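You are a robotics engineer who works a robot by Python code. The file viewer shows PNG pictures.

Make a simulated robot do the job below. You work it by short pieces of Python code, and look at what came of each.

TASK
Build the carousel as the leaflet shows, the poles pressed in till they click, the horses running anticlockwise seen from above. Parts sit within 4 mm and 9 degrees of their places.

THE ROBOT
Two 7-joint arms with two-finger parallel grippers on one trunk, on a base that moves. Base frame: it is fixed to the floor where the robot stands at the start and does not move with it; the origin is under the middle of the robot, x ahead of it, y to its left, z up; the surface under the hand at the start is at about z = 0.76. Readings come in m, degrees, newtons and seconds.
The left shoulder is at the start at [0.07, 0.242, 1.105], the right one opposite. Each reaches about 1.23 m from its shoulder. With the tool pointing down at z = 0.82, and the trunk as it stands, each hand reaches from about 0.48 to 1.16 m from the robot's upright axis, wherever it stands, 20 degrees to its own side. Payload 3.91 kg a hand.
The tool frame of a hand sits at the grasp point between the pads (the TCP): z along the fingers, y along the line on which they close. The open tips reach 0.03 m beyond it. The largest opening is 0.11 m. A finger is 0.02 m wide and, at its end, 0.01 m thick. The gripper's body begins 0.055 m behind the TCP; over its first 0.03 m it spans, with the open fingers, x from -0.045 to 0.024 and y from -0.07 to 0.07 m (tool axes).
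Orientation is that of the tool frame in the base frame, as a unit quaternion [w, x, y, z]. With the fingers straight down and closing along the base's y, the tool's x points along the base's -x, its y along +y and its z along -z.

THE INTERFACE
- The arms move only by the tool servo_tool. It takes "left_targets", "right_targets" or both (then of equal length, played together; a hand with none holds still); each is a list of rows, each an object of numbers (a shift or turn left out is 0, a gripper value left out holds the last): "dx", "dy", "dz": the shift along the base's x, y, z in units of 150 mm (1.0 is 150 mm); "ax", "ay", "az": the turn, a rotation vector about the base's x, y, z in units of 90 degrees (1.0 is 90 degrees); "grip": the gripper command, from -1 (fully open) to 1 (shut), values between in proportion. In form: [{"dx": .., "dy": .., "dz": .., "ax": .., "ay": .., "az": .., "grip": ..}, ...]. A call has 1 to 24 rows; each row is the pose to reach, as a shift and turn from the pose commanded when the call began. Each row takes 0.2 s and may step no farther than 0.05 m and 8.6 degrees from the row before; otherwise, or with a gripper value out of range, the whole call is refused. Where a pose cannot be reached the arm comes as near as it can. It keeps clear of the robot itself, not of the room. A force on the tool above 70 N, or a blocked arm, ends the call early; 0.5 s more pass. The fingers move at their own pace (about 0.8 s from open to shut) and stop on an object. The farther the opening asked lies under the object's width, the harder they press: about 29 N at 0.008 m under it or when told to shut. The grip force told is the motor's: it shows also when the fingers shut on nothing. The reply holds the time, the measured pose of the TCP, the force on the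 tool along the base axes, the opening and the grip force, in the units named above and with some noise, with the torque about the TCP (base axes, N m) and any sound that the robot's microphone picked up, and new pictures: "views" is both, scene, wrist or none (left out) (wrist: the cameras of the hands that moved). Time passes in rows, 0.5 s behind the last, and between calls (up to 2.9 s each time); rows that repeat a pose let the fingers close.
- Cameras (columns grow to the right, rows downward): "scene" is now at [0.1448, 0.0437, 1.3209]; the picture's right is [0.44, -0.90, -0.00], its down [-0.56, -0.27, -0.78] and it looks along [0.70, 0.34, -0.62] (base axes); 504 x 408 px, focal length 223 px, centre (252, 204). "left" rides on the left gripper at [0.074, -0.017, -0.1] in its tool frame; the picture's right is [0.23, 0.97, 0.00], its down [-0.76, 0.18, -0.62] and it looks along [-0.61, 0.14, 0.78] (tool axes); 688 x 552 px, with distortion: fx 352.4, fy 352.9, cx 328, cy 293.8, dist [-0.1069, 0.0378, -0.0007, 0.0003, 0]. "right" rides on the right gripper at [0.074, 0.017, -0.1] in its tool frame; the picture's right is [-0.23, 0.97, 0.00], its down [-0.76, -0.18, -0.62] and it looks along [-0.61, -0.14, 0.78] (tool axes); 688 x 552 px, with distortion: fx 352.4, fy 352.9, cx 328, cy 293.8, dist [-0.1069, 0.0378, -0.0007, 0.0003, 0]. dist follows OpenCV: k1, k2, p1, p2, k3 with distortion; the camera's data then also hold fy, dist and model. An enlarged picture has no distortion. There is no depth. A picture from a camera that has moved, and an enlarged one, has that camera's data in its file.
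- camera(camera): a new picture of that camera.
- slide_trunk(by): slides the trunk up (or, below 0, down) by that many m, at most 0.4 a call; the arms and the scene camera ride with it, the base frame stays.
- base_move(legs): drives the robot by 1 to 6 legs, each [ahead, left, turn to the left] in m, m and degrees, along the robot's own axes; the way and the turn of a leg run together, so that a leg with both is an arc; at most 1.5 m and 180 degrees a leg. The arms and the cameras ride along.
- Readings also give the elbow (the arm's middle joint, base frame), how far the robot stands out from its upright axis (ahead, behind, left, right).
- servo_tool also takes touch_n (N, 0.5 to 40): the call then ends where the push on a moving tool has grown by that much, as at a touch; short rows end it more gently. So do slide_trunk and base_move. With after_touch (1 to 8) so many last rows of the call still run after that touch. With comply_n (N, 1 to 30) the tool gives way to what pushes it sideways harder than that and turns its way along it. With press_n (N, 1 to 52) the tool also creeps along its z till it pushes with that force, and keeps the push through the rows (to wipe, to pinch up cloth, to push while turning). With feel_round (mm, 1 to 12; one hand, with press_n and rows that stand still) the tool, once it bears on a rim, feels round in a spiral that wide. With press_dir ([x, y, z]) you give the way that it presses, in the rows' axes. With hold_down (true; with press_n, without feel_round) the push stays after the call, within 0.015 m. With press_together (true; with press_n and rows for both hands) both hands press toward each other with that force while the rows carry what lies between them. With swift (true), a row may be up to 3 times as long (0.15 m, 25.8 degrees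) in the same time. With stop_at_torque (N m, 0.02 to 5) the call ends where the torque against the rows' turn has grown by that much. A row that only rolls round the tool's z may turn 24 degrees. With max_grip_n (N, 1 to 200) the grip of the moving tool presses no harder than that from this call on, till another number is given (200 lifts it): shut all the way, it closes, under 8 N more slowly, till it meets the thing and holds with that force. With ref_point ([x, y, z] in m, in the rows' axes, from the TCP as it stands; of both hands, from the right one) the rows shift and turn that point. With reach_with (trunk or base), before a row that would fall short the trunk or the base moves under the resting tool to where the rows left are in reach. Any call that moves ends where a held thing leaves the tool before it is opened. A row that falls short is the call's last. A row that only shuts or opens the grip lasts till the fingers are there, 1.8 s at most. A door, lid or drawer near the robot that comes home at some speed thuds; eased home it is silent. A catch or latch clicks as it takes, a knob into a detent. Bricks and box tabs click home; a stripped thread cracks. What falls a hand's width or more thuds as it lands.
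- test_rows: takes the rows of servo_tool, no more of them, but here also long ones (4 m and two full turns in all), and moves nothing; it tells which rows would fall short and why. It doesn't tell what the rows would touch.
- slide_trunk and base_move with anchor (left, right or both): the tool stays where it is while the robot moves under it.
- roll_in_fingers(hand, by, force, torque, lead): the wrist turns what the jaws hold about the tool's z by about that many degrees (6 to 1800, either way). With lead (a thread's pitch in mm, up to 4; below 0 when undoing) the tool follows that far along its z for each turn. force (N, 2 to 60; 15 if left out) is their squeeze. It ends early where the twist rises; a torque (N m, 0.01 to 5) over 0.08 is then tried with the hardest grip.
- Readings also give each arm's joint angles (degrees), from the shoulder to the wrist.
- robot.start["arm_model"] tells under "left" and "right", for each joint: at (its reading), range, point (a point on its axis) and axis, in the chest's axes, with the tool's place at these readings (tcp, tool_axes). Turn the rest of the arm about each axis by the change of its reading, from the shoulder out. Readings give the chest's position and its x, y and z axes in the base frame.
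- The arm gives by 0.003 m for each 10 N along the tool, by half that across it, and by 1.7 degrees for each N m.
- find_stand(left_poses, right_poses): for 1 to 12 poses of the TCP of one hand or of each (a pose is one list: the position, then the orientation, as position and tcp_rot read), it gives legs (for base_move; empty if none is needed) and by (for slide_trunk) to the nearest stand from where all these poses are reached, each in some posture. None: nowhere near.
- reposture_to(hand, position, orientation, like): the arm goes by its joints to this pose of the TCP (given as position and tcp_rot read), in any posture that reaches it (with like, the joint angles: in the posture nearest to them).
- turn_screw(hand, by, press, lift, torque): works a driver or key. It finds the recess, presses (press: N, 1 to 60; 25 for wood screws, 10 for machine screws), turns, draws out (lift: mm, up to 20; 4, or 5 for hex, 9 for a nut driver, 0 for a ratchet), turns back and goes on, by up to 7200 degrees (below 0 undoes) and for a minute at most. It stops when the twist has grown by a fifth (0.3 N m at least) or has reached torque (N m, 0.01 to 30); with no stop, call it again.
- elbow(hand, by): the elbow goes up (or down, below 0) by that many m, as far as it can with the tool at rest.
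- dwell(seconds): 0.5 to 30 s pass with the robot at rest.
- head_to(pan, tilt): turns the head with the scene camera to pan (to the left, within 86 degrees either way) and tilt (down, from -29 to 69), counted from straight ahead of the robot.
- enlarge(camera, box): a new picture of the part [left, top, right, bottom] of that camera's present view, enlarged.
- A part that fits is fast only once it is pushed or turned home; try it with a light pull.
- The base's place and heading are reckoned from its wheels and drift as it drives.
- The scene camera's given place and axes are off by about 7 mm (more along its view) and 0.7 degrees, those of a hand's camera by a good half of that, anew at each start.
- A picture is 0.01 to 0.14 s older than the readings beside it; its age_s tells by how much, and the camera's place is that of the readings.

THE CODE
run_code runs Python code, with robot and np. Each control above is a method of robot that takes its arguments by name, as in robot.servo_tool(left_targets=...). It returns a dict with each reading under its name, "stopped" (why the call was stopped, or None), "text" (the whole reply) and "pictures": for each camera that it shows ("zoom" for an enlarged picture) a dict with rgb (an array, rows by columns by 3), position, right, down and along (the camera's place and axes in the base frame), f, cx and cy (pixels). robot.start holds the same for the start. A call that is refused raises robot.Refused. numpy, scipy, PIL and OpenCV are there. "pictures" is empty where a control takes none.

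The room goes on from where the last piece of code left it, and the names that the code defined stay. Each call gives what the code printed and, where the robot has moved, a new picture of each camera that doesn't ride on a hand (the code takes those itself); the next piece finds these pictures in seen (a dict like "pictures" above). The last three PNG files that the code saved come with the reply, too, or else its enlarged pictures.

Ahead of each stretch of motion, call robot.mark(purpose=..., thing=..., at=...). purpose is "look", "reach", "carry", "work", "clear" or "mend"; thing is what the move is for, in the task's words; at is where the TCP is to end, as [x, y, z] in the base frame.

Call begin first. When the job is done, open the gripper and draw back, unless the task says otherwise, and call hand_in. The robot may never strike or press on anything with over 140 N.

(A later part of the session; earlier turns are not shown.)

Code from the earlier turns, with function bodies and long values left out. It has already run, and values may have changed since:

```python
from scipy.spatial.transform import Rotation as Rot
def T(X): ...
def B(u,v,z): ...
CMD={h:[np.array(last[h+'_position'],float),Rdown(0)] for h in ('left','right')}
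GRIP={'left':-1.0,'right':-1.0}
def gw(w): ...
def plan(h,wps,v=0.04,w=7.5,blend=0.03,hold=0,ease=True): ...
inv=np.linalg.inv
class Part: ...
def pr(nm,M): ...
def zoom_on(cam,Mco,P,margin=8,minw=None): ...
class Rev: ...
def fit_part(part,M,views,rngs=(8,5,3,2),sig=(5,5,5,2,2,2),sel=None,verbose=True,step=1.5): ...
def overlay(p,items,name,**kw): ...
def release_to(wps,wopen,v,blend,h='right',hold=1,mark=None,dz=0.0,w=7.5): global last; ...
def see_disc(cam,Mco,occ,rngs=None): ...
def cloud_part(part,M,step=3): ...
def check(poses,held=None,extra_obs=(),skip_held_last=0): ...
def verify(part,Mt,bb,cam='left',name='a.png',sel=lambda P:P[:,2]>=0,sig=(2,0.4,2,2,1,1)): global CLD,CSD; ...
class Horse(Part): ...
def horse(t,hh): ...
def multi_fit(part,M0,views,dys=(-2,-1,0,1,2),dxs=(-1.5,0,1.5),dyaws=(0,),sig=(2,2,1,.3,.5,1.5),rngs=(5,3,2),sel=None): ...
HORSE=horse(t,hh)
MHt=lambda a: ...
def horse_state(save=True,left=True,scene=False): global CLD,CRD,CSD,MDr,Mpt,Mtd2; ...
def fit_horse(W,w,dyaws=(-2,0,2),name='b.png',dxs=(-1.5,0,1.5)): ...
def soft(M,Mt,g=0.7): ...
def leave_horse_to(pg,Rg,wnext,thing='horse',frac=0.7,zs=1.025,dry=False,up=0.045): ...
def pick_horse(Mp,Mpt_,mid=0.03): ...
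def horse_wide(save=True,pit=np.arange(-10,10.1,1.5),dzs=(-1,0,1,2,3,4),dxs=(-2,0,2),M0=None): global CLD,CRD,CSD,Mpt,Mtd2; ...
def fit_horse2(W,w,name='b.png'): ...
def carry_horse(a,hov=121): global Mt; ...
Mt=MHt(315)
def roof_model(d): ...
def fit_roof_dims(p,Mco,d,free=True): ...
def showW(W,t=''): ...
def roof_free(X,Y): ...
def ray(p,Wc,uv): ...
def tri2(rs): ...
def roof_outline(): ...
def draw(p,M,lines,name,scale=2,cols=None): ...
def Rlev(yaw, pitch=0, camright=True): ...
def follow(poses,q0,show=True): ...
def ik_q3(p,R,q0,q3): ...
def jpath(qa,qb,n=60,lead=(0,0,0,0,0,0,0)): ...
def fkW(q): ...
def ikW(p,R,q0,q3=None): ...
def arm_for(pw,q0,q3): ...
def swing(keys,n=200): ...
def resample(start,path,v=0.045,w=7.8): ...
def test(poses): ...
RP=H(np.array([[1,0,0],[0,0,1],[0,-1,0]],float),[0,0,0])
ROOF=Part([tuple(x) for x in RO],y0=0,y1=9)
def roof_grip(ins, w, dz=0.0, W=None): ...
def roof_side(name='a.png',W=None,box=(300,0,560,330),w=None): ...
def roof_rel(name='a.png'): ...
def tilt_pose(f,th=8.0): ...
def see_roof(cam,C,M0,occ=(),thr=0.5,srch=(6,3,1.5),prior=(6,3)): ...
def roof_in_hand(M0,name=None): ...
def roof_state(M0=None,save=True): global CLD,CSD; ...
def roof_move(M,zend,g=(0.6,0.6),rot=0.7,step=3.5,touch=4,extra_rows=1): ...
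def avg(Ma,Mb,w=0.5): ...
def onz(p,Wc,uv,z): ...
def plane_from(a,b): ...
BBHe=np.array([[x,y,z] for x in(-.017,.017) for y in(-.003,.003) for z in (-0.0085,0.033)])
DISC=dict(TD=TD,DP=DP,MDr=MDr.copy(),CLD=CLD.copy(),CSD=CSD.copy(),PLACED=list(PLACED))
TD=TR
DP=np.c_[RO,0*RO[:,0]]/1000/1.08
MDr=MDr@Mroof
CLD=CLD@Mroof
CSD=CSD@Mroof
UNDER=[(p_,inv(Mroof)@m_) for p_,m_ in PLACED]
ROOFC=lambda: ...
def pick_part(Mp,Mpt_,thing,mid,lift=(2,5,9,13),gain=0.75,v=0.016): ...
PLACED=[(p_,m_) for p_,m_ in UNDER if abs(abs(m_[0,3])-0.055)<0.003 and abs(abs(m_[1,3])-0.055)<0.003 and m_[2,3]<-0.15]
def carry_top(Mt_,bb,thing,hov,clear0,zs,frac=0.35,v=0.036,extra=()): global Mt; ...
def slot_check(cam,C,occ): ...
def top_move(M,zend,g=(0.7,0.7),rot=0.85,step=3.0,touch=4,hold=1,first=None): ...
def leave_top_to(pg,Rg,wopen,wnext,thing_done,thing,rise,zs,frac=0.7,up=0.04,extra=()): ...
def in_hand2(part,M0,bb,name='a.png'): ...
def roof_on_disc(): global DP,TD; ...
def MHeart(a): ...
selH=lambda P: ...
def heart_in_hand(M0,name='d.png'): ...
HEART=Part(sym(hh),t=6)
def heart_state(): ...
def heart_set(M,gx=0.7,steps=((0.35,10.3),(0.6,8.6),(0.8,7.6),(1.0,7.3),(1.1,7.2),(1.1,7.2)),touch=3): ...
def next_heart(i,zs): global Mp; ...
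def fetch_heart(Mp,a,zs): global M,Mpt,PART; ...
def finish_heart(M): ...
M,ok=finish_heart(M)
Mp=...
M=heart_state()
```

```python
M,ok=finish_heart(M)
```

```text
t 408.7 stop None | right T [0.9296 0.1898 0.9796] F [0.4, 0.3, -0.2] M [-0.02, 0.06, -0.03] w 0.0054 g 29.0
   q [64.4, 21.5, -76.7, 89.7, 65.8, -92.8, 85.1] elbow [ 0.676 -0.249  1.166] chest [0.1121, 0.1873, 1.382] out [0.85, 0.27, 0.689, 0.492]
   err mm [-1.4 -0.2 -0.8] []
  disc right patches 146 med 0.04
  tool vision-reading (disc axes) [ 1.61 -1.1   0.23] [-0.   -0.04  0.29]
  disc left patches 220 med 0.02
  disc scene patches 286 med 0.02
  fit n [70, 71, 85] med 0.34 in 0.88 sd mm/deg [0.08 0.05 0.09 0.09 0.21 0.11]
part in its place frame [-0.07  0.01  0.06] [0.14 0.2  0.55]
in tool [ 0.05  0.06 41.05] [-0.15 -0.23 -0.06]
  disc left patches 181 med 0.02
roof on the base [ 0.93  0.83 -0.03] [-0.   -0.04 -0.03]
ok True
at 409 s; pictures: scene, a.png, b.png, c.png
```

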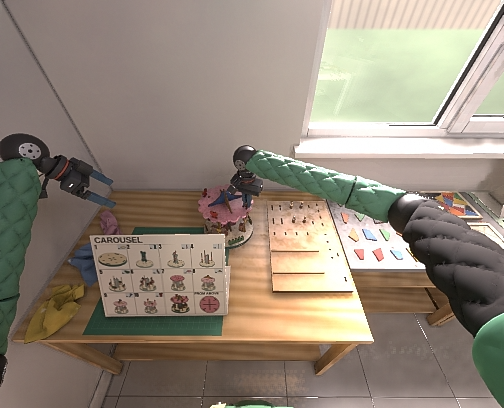

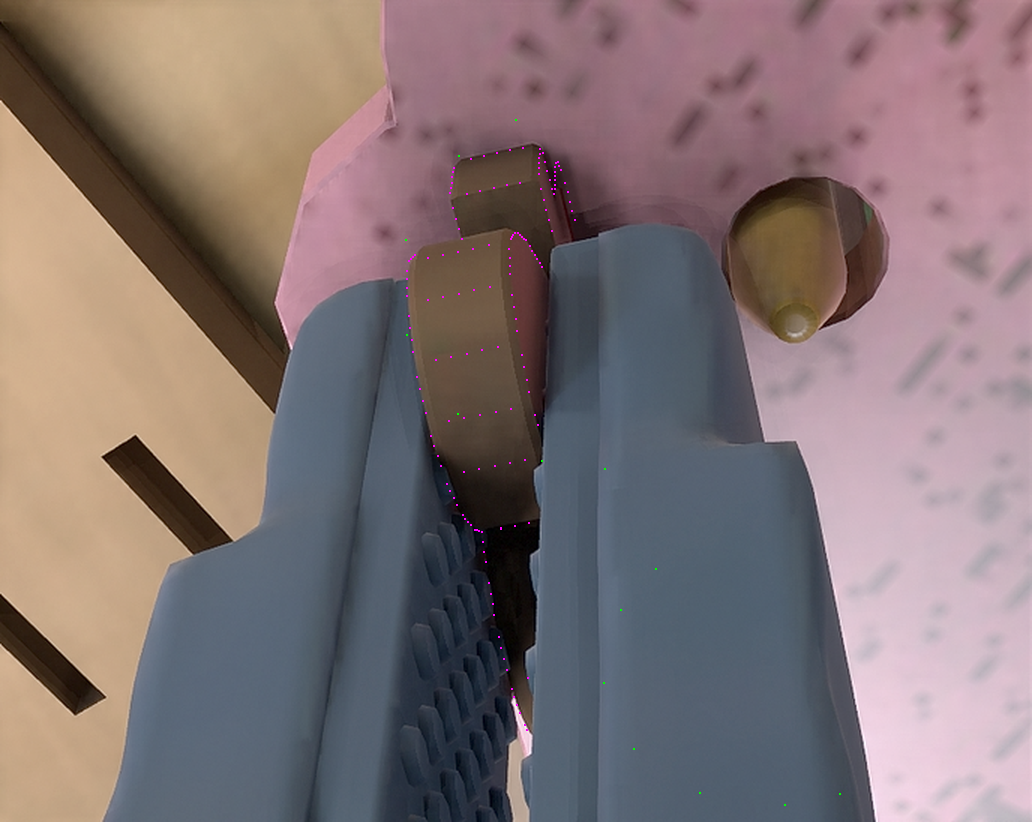

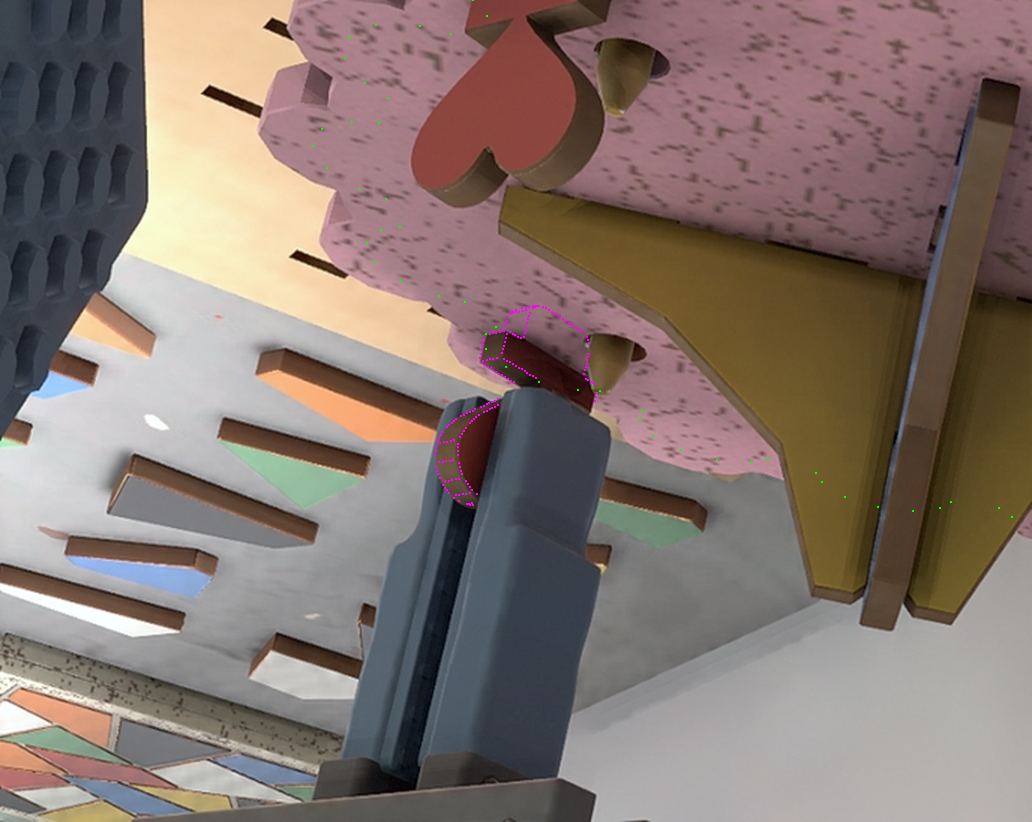

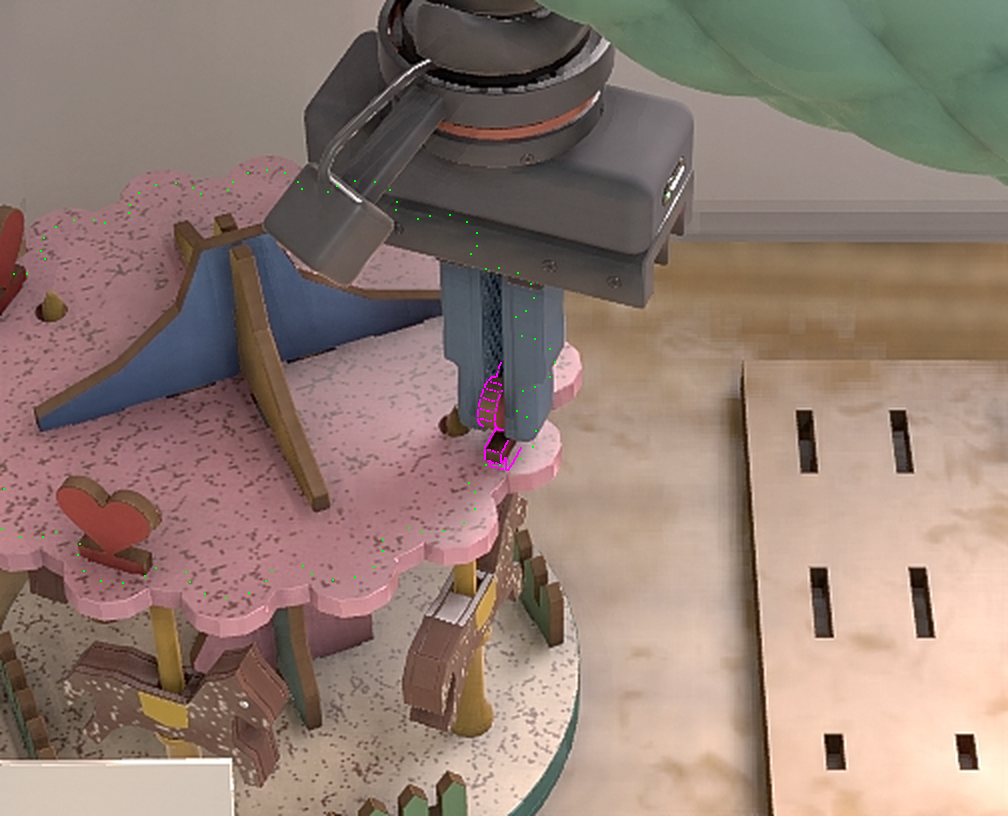

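```python
print(T(CMD['right'][0]), T(CMD['left'][0]), GRIP)
```

```text
[0.931  0.1897 0.9804] [0.8128 0.6271 1.1334] {'left': -1.0, 'right': 1.0}
at 409 s; pictures: none, as the robot has not moved
```

```python
p0=CMD['right'][0].copy()
wps=[(p0+[0,0,0.036],None,0.015),(B(0.90,0.12,1.05),None,0.03),(B(0.78,-0.03,1.06),None,0.11)]
g0=GRIP['right']; GRIP['right']=gw(0.015)
ps=plan('right',wps,v=[0.02,0.04,0.04],blend=0.015); check(ps); test(ps); GRIP['right']=g0
for p,R,g in ps: print(T(p).round(3),round((1-g)*0.055,3))
```

```text
clearance mm (row): {'finger': (np.float64(6.4), 0), 'body': (np.float64(50.7), 0), 'back': (np.float64(84.6), 0), 'flange': (np.float64(104.6), 0), 'wrist': (np.float64(147.8), 0), 'cam': (np.float64(109.2), 0)}
10 rows: every row is in reach
[0.931 0.19  0.992] 0.015
[0.93  0.188 1.01 ] 0.015
[0.92  0.164 1.029] 0.021
[0.906 0.133 1.044] 0.027
[0.886 0.102 1.051] 0.04
[0.862 0.073 1.053] 0.055
[0.839 0.043 1.055] 0.071
[0.815 0.014 1.057] 0.087
[ 0.792 -0.015  1.059] 0.102
[ 0.78 -0.03  1.06] 0.11
at 409 s; pictures: scene
```

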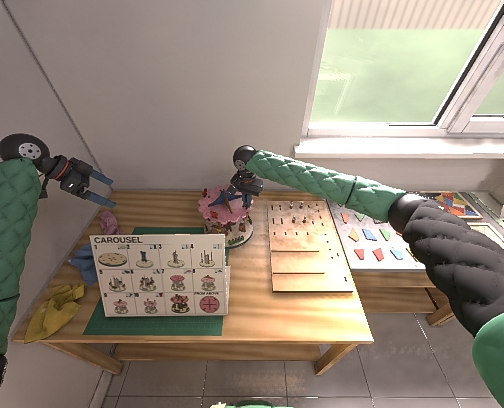

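```python
robot.mark(purpose='clear',thing='heart',at=B(0.78,-0.03,1.06).tolist())
r=release_to(wps,0.015,[0.02,0.04,0.04],0.015,hold=0)
PLACED.append((HEART,Mt))
print(r['text'])
```

```text
opened 0.0154 [-1.3, 0.2, 0.2] None []
t 412.3 stop None | right T [ 0.779  -0.0308  1.0601] F [0.4, 0.0, 0.3] M [0.0, 0.04, -0.01] w 0.11 g 0.0
   q [61.9, 49.9, -71.7, 120.8, 72.3, -95.6, 87.4] elbow [ 0.546 -0.476  1.216] chest [0.1112, 0.1833, 1.3815] out [0.745, 0.27, 0.687, 0.721]
   err mm [-0.8 -1.   0.1] deg [ 0.03 -0.05  0.12]
   >> ["right joints allow a turn about the tool's z of: [90.0, -260.0]"]
clock: 412.3
left_position: [0.6637, 0.7826, 1.1344]
left_tcp_rot: [0.257, 0.404, 0.87, -0.12]
left_contact_force: [0.7, 0.6, -0.1]
left_moment: [0.01, -0.01, -0.03]
left_width: 0.1101
left_grasp_force: 0.0
left_joint angles: [16.1, 40.5, 10.2, 112.7, 73.7, -105.9, -39.8]
left_elbow: [0.1901, 0.8108, 1.0022]
right_position: [0.7684, 0.1318, 1.0601]
right_tcp_rot: [0.001, 0.072, 0.997, -0.001]
right_contact_force: [0.4, 0.0, 0.3]
right_moment: [0.0, 0.04, -0.01]
right_width: 0.11
right_grasp_force: 0.0
right_joint angles: [61.9, 49.9, -71.7, 120.8, 72.3, -95.6, 87.4]
right_elbow: [0.633, -0.3523, 1.2164]
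right joints allow a turn about the tool's z of: [90.0, -260.0]
trunk travel left (down, up): [-0.826, 0.114]
robot x, y, heading: [0.1005, 0.1801, 12.3]
stands out: [0.745, 0.27, 0.687, 0.721]
chest position: [0.1112, 0.1833, 1.3815]
chest axes: [[0.9776, 0.2105, -0.0075], [-0.2105, 0.9776, -0.0007], [0.0072, 0.0023, 1.0]]
head pan, tilt: [-0.1, 44.0]
at 412 s; pictures: scene
```

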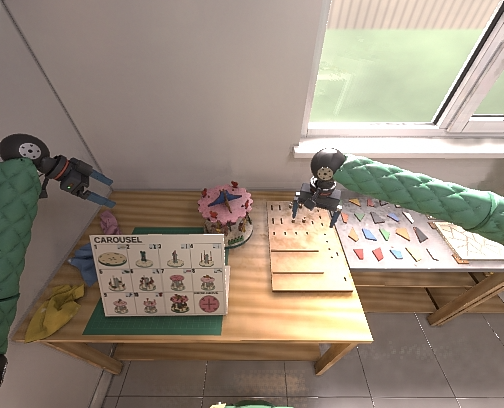

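```python
from PIL import Image
try:
    for a in (45,135,225,315):
        print('heart',a); verify(HEART,MHeart(a),BBHe,'left',name=None,sel=selH,sig=(1,0.4,1,4,1,2))
    roof_on_disc()
except Exception as e:
    import traceback; traceback.print_exc()
z=robot.enlarge(camera='scene',box=[176,172,276,253])['pictures']['zoom']; Image.fromarray(z['rgb']).save('a.png')
l=robot.camera(camera='left')['pictures']['left']; Image.fromarray(l['rgb']).save('b.png')
l=robot.camera(camera='right')['pictures']['right']; Image.fromarray(l['rgb']).save('c.png')
```

```text
heart 45
  disc left patches 220 med 0.02
  fit n [154] med 0.27 in 0.94 sd mm/deg [0.27 0.16 0.17 0.23 0.25 0.24]
placed [-0.38 -0.1   0.14] [ 0.05  0.19 -0.39]
heart 135
  disc left patches 219 med 0.02
  fit n [157] med 0.33 in 0.91 sd mm/deg [0.23 0.17 0.16 0.22 0.23 0.24]
placed [ 0.42 -0.07  0.19] [-0.08 -0.11  0.28]
heart 225
  disc left patches 220 med 0.02
  fit n [162] med 0.44 in 0.86 sd mm/deg [0.2  0.19 0.12 0.38 0.29 0.38]
placed [-0.15  0.    0.2 ] [-0.29  0.08 -0.04]
heart 315
  disc left patches 219 med 0.02
  fit n [165] med 0.35 in 0.91 sd mm/deg [0.18 0.19 0.12 0.43 0.25 0.41]
placed [ 0.14 -0.01  0.18] [-0.35 -0.13  0.39]
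  disc left patches 182 med 0.02
roof on the base [ 0.93  0.91 -0.  ] [-0.01 -0.03 -0.02]
at 412 s; pictures: a.png, b.png, c.png
```

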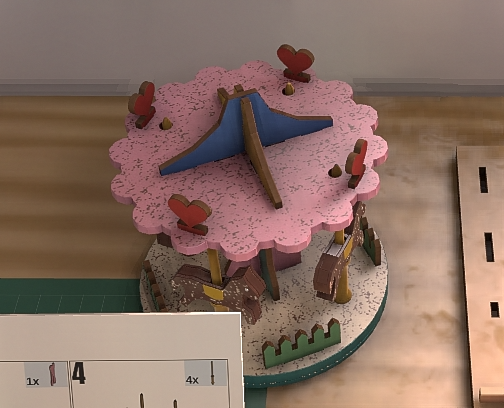

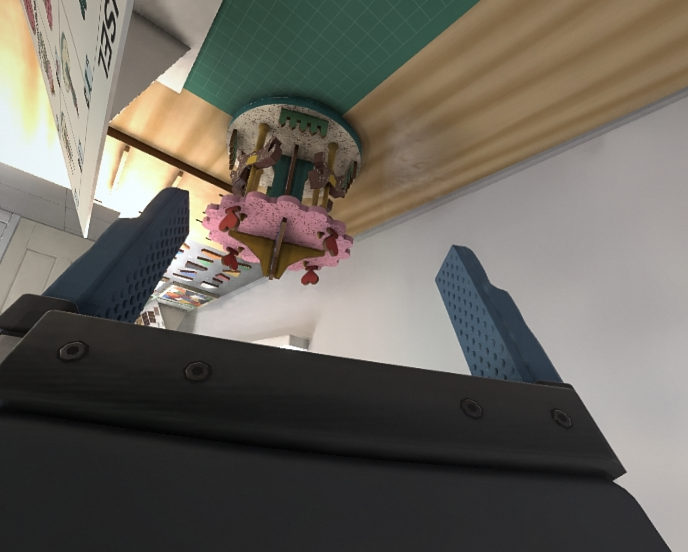

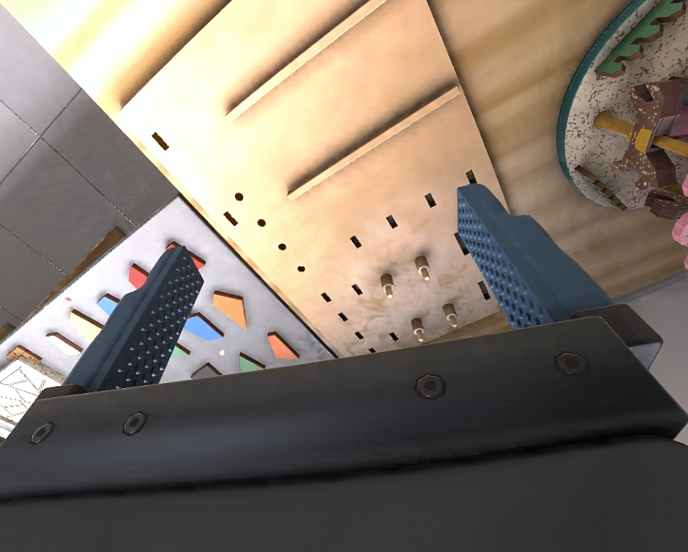

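```python
z=robot.enlarge(camera='left',box=[175,85,405,300])['pictures']['zoom']; Image.fromarray(z['rgb'][::-1,::-1]).resize((1032,int(1032*z['rgb'].shape[0]/z['rgb'].shape[1]))).save('a.png')
z=robot.enlarge(camera='right',box=[458,0,688,260])['pictures']['zoom']; Image.fromarray(z['rgb'][::-1,::-1]).save('b.png')
z=robot.enlarge(camera='scene',box=[150,255,234,323])['pictures']['zoom']; Image.fromarray(z['rgb']).resize((1008,816),Image.LANCZOS).save('c.png')
```

```text
at 412 s; pictures: a.png, b.png, c.png
```

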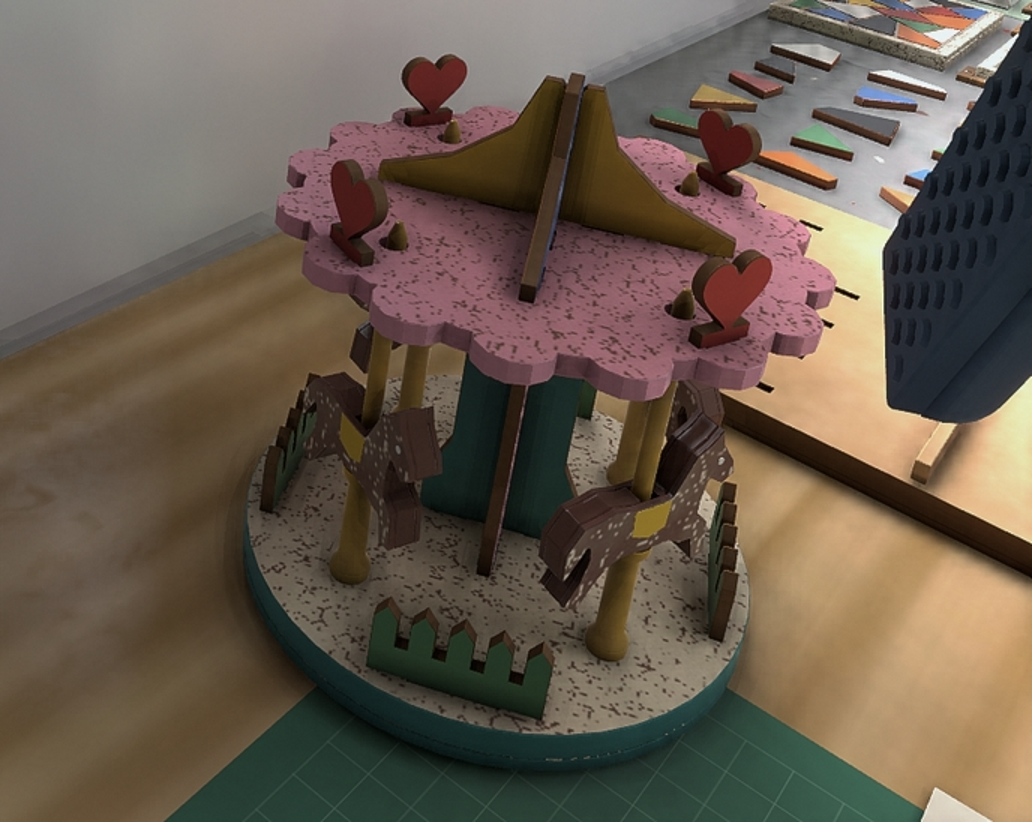

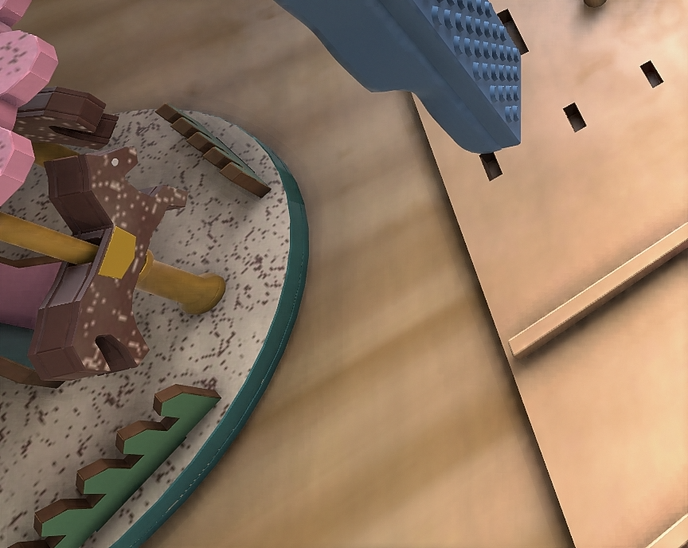

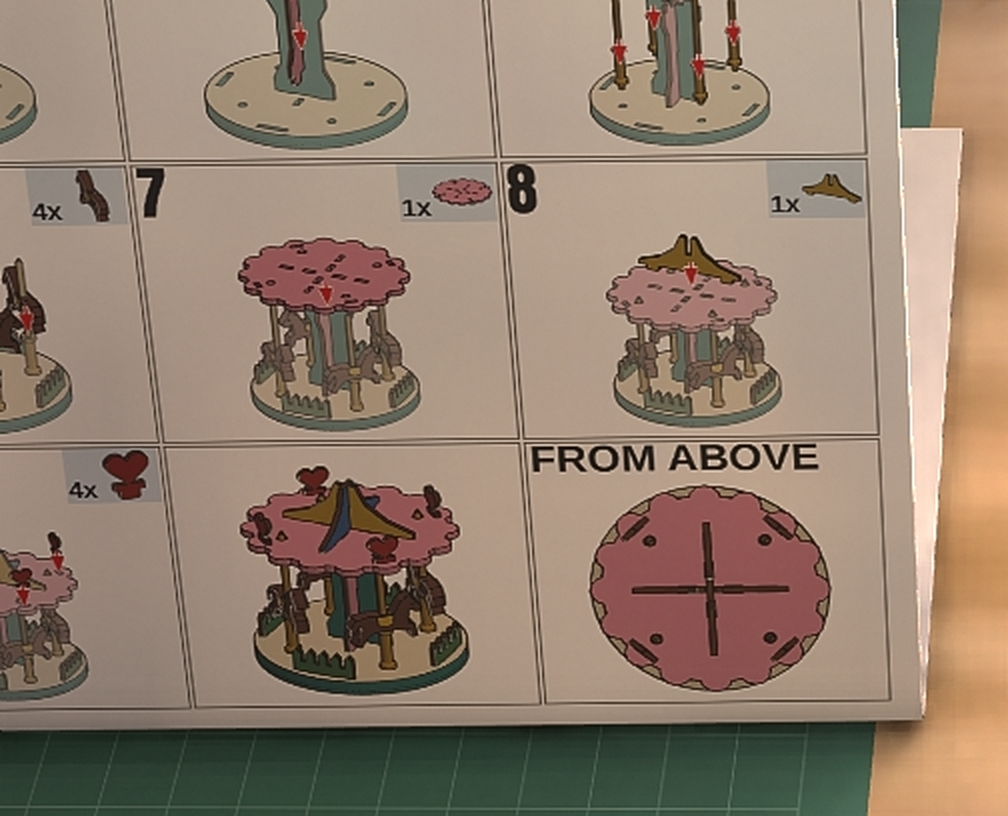

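```python
print(DISC.keys()); print(len(PLACED),len(UNDER))
for i,(p,M_) in enumerate(PLACED):
    print(i,type(p), [np.shape(x) for x in p] if isinstance(p,(tuple,list)) else '', (M_[:3,3]*1000).round(1), np.degrees(Rot.from_matrix(M_[:3,:3]).as_rotvec()).round(1))
```

```text
dict_keys(['TD', 'DP', 'MDr', 'CLD', 'CSD', 'PLACED'])
10 14
0 <class 'Rev'>  [  54.5   54.8 -159. ] [ 0.1  0.  -0. ]
1 <class 'Rev'>  [ -55.8   54.8 -158.9] [ 0.1  0.  -0. ]
2 <class 'Rev'>  [  54.5  -55.5 -159.1] [ 0.1  0.  -0. ]
3 <class 'Rev'>  [ -55.8  -55.5 -159. ] [ 0.1  0.  -0. ]
4 <class 'Part'>  [0. 0. 0.] [  0.   0. 180.]
5 <class 'Part'>  [0. 0. 0.] [ 0.  0. 90.]
6 <class 'Part'>  [68.6 68.6  0. ] [  0.   0. 135.]
7 <class 'Part'>  [-68.6  68.6   0. ] [  -0.   -0. -135.]
8 <class 'Part'>  [ 68.6 -68.6   0. ] [  -0.   -0. -135.]
9 <class 'Part'>  [-68.6 -68.6   0. ] [  0.   0. 135.]
at 412 s; pictures: none, as the robot has not moved
```

```python
ALL=list(UNDER)+[(ROOF,RP)]+[x for x in PLACED if not isinstance(x[0],Rev)]
names={id(v):k for k,v in list(globals().items()) if isinstance(v,(Part,Rev)) and k.isupper() and k!='PART'}
CLD,_=see_disc('left',CLD,PLACED); CSD,_=see_disc('scene',CSD,PLACED)
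t_,d_=TD,DP
def cams():
    return {'left':CLD,'scene':CSD}
for i,(p,M_) in enumerate(ALL):
    if isinstance(p,Rev) or p is ROOF: continue
    nm=names.get(id(p),'?')
    if nm=='HEART': continue
    occ=[x for j,x in enumerate(ALL) if j!=i]
    try:
        P=p.samples(3)[0]
        views=[(zoom_on(c,C@M_,P,8),C,occ) for c,C in cams().items()]
        Mf=fit_part(p,M_,views,rngs=(6,3,2),sig=(2,2,2,3,3,5))
        pr(f'{nm} at {(M_[:3,3]*1000).round(0)}',inv(M_)@Mf)
    except Exception as e: print(nm,'err',e)
pz=zoom_on('left',CLD,np.vstack([cloud_part(p,M_) for p,M_ in ALL]),6)
overlay(pz,[(p,CLD@M_) for p,M_ in ALL if not isinstance(p,Rev)],'a.png',occ=[(o,CLD@m) for o,m in ALL])
```

```text
disc left patches 220 med 0.02
  disc scene patches 359 med 0.02
  fit n [125, 123] med 0.28 in 0.92 sd mm/deg [0.12 0.18 0.17 0.09 0.13 0.34]
GREEN at [  -1.   -0. -159.] [-0.01  0.31  0.05] [0.65 0.2  0.04]
  fit n [163, 86] med 0.19 in 0.95 sd mm/deg [0.2  0.1  0.25 0.08 0.5  0.17]
PINK at [  -1.   -0. -159.] [-0.29  0.41 -0.21] [ 0.01 -0.24 -0.13]
  fit n [408, 260] med 0.28 in 0.84 sd mm/deg [0.06 0.1  0.08 0.17 0.14 0.16]
FENCE at [  -1.  100. -159.] [0.19 0.09 0.71] [-0.8  -0.11 -0.07]
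  fit n [233, 0] med 0.18 in 0.94 sd mm/deg [0.75 0.19 0.55 0.21 0.2  0.1 ]
FENCE at [  99.   -0. -159.] [-0.52  0.08  0.8 ] [-0.02  0.06  0.12]
  fit n [20, 191] med 0.21 in 0.93 sd mm/deg [0.12 0.23 0.34 0.46 0.52 0.42]
FENCE at [  -1. -100. -159.] [-0.14 -0.07  0.31] [0.76 0.44 0.87]
  fit n [288, 409] med 0.22 in 0.92 sd mm/deg [0.09 0.05 0.08 0.13 0.17 0.05]
FENCE at [-101.   -0. -159.] [ 0.96 -0.16  0.29] [-0.03 -0.02 -0.06]
  fit n [419, 456] med 0.5 in 0.79 sd mm/deg [0.07 0.07 0.08 0.13 0.12 0.09]
HORSE at [ -56.   55. -104.] [ 0.46 -0.48  0.71] [-0.41  0.66  0.15]
  fit n [49, 366] med 0.33 in 0.89 sd mm/deg [0.11 0.1  0.19 0.26 0.31 0.16]
HORSE at [ -56.  -56. -104.] [ 1.17 -0.54 -0.53] [-0.42  0.54 -0.01]
  fit n [359, 25] med 0.41 in 0.81 sd mm/deg [0.18 0.12 0.17 0.16 0.11 0.09]
HORSE at [  55.   55. -104.] [-0.35 -0.01  0.28] [-0.63  0.07 -0.11]
  fit n [48, 0] med 0.37 in 0.69 sd mm/deg [0.49 0.72 0.61 0.64 0.37 0.63]
HORSE at [  55.  -56. -104.] [-0.48 -0.07  0.33] [-0.13  0.49  0.39]
  fit n [341, 260] med 0.38 in 0.86 sd mm/deg [0.04 0.12 0.05 0.16 0.05 0.11]
YEL at [0. 0. 0.] [-0.2   0.19 -0.06] [-0.1  -0.1   0.23]
  fit n [235, 343] med 0.19 in 0.97 sd mm/deg [0.08 0.06 0.07 0.08 0.08 0.06]
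BLUE at [0. 0. 0.] [ 0.21 -0.2  -0.06] [ 0.04 -0.09  0.05]
at 412 s; pictures: a.png
```

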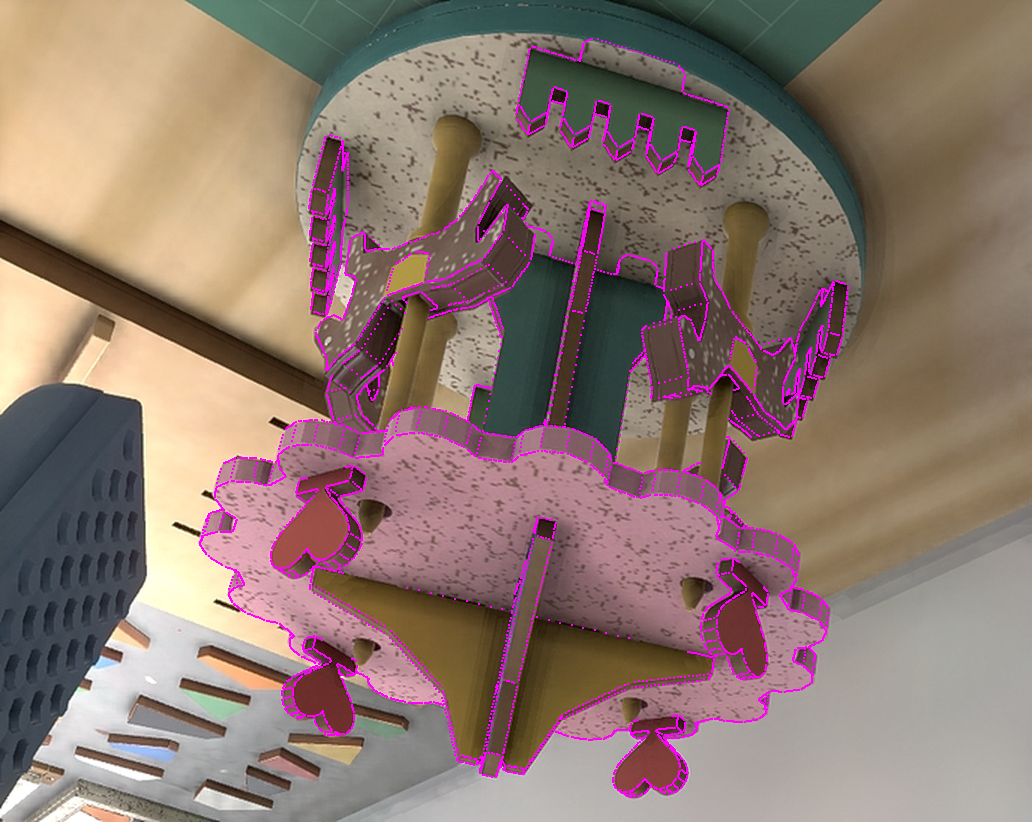

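```python
for p,M_ in ALL:
    if p is HORSE:
        r_=M_[:2,3]/np.linalg.norm(M_[:2,3]); t=np.array([-r_[1],r_[0]]); x=M_[:2,0]
        P=p.samples(2)[0]; top=P[P[:,2]>P[:,2].max()-0.004].mean(0)
        hd=M_[:2,:2]@[np.sign(top[0]),0]
        print((M_[:3,3]*1000).round(1),'head vs anticlockwise tangent',np.degrees(np.arctan2(t[0]*hd[1]-t[1]*hd[0],t@hd)).round(1), (top*1000).round(1))
print('frame z up',MDr[:3,2].round(3), np.linalg.det(MDr[:3,:3]).round(3))
s=robot.camera(camera='scene')['pictures']['scene']['rgb']
Image.fromarray(np.hstack([robot.start['pictures']['scene']['rgb'],s])).resize((1512,612),Image.LANCZOS).save('a.png')
```

```text
[ -55.7   54.8 -103.9] head vs anticlockwise tangent -0.5 [29.8  0.  45.3]
[ -55.8  -55.5 -104. ] head vs anticlockwise tangent 0.1 [29.8  0.  45.3]
[  54.6   54.8 -104. ] head vs anticlockwise tangent -0.1 [29.8  0.  45.3]
[  54.5  -55.5 -104.1] head vs anticlockwise tangent 0.5 [29.8  0.  45.3]
frame z up [-0.001  0.001  1.   ] 1.0
at 412 s; pictures: a.png
```

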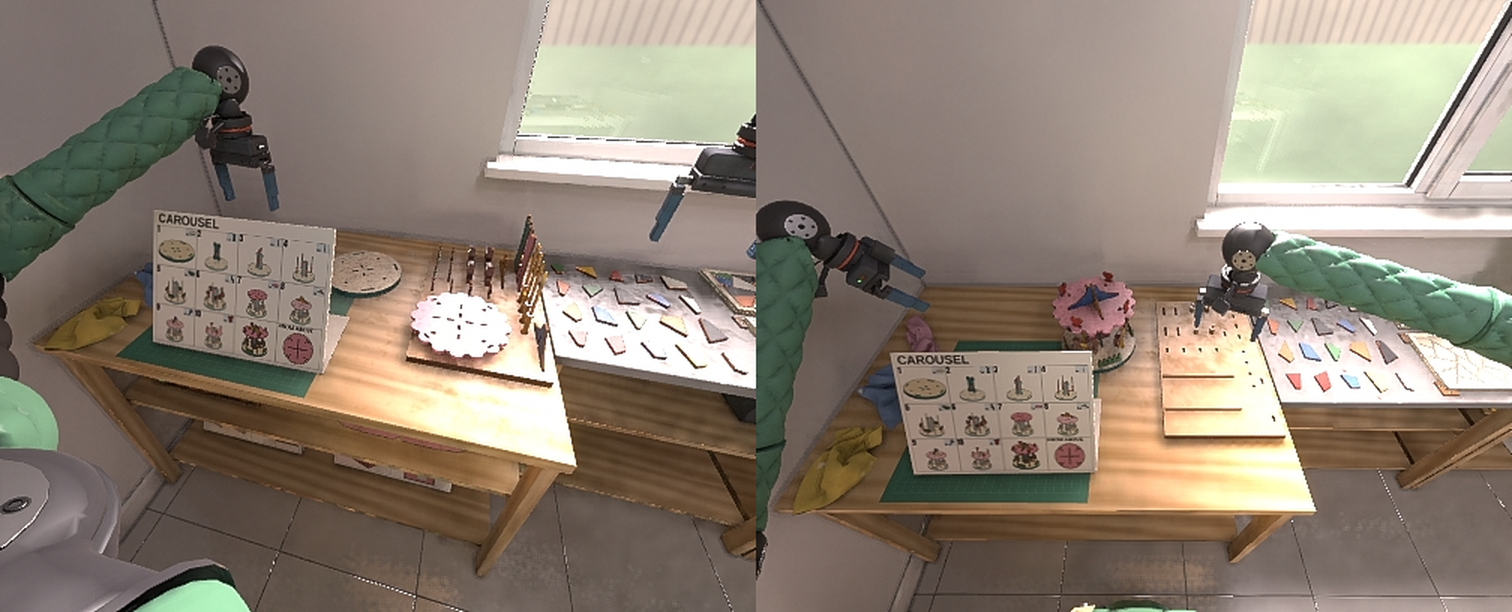

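Request:
hand_in()

```text
Handed in.
```

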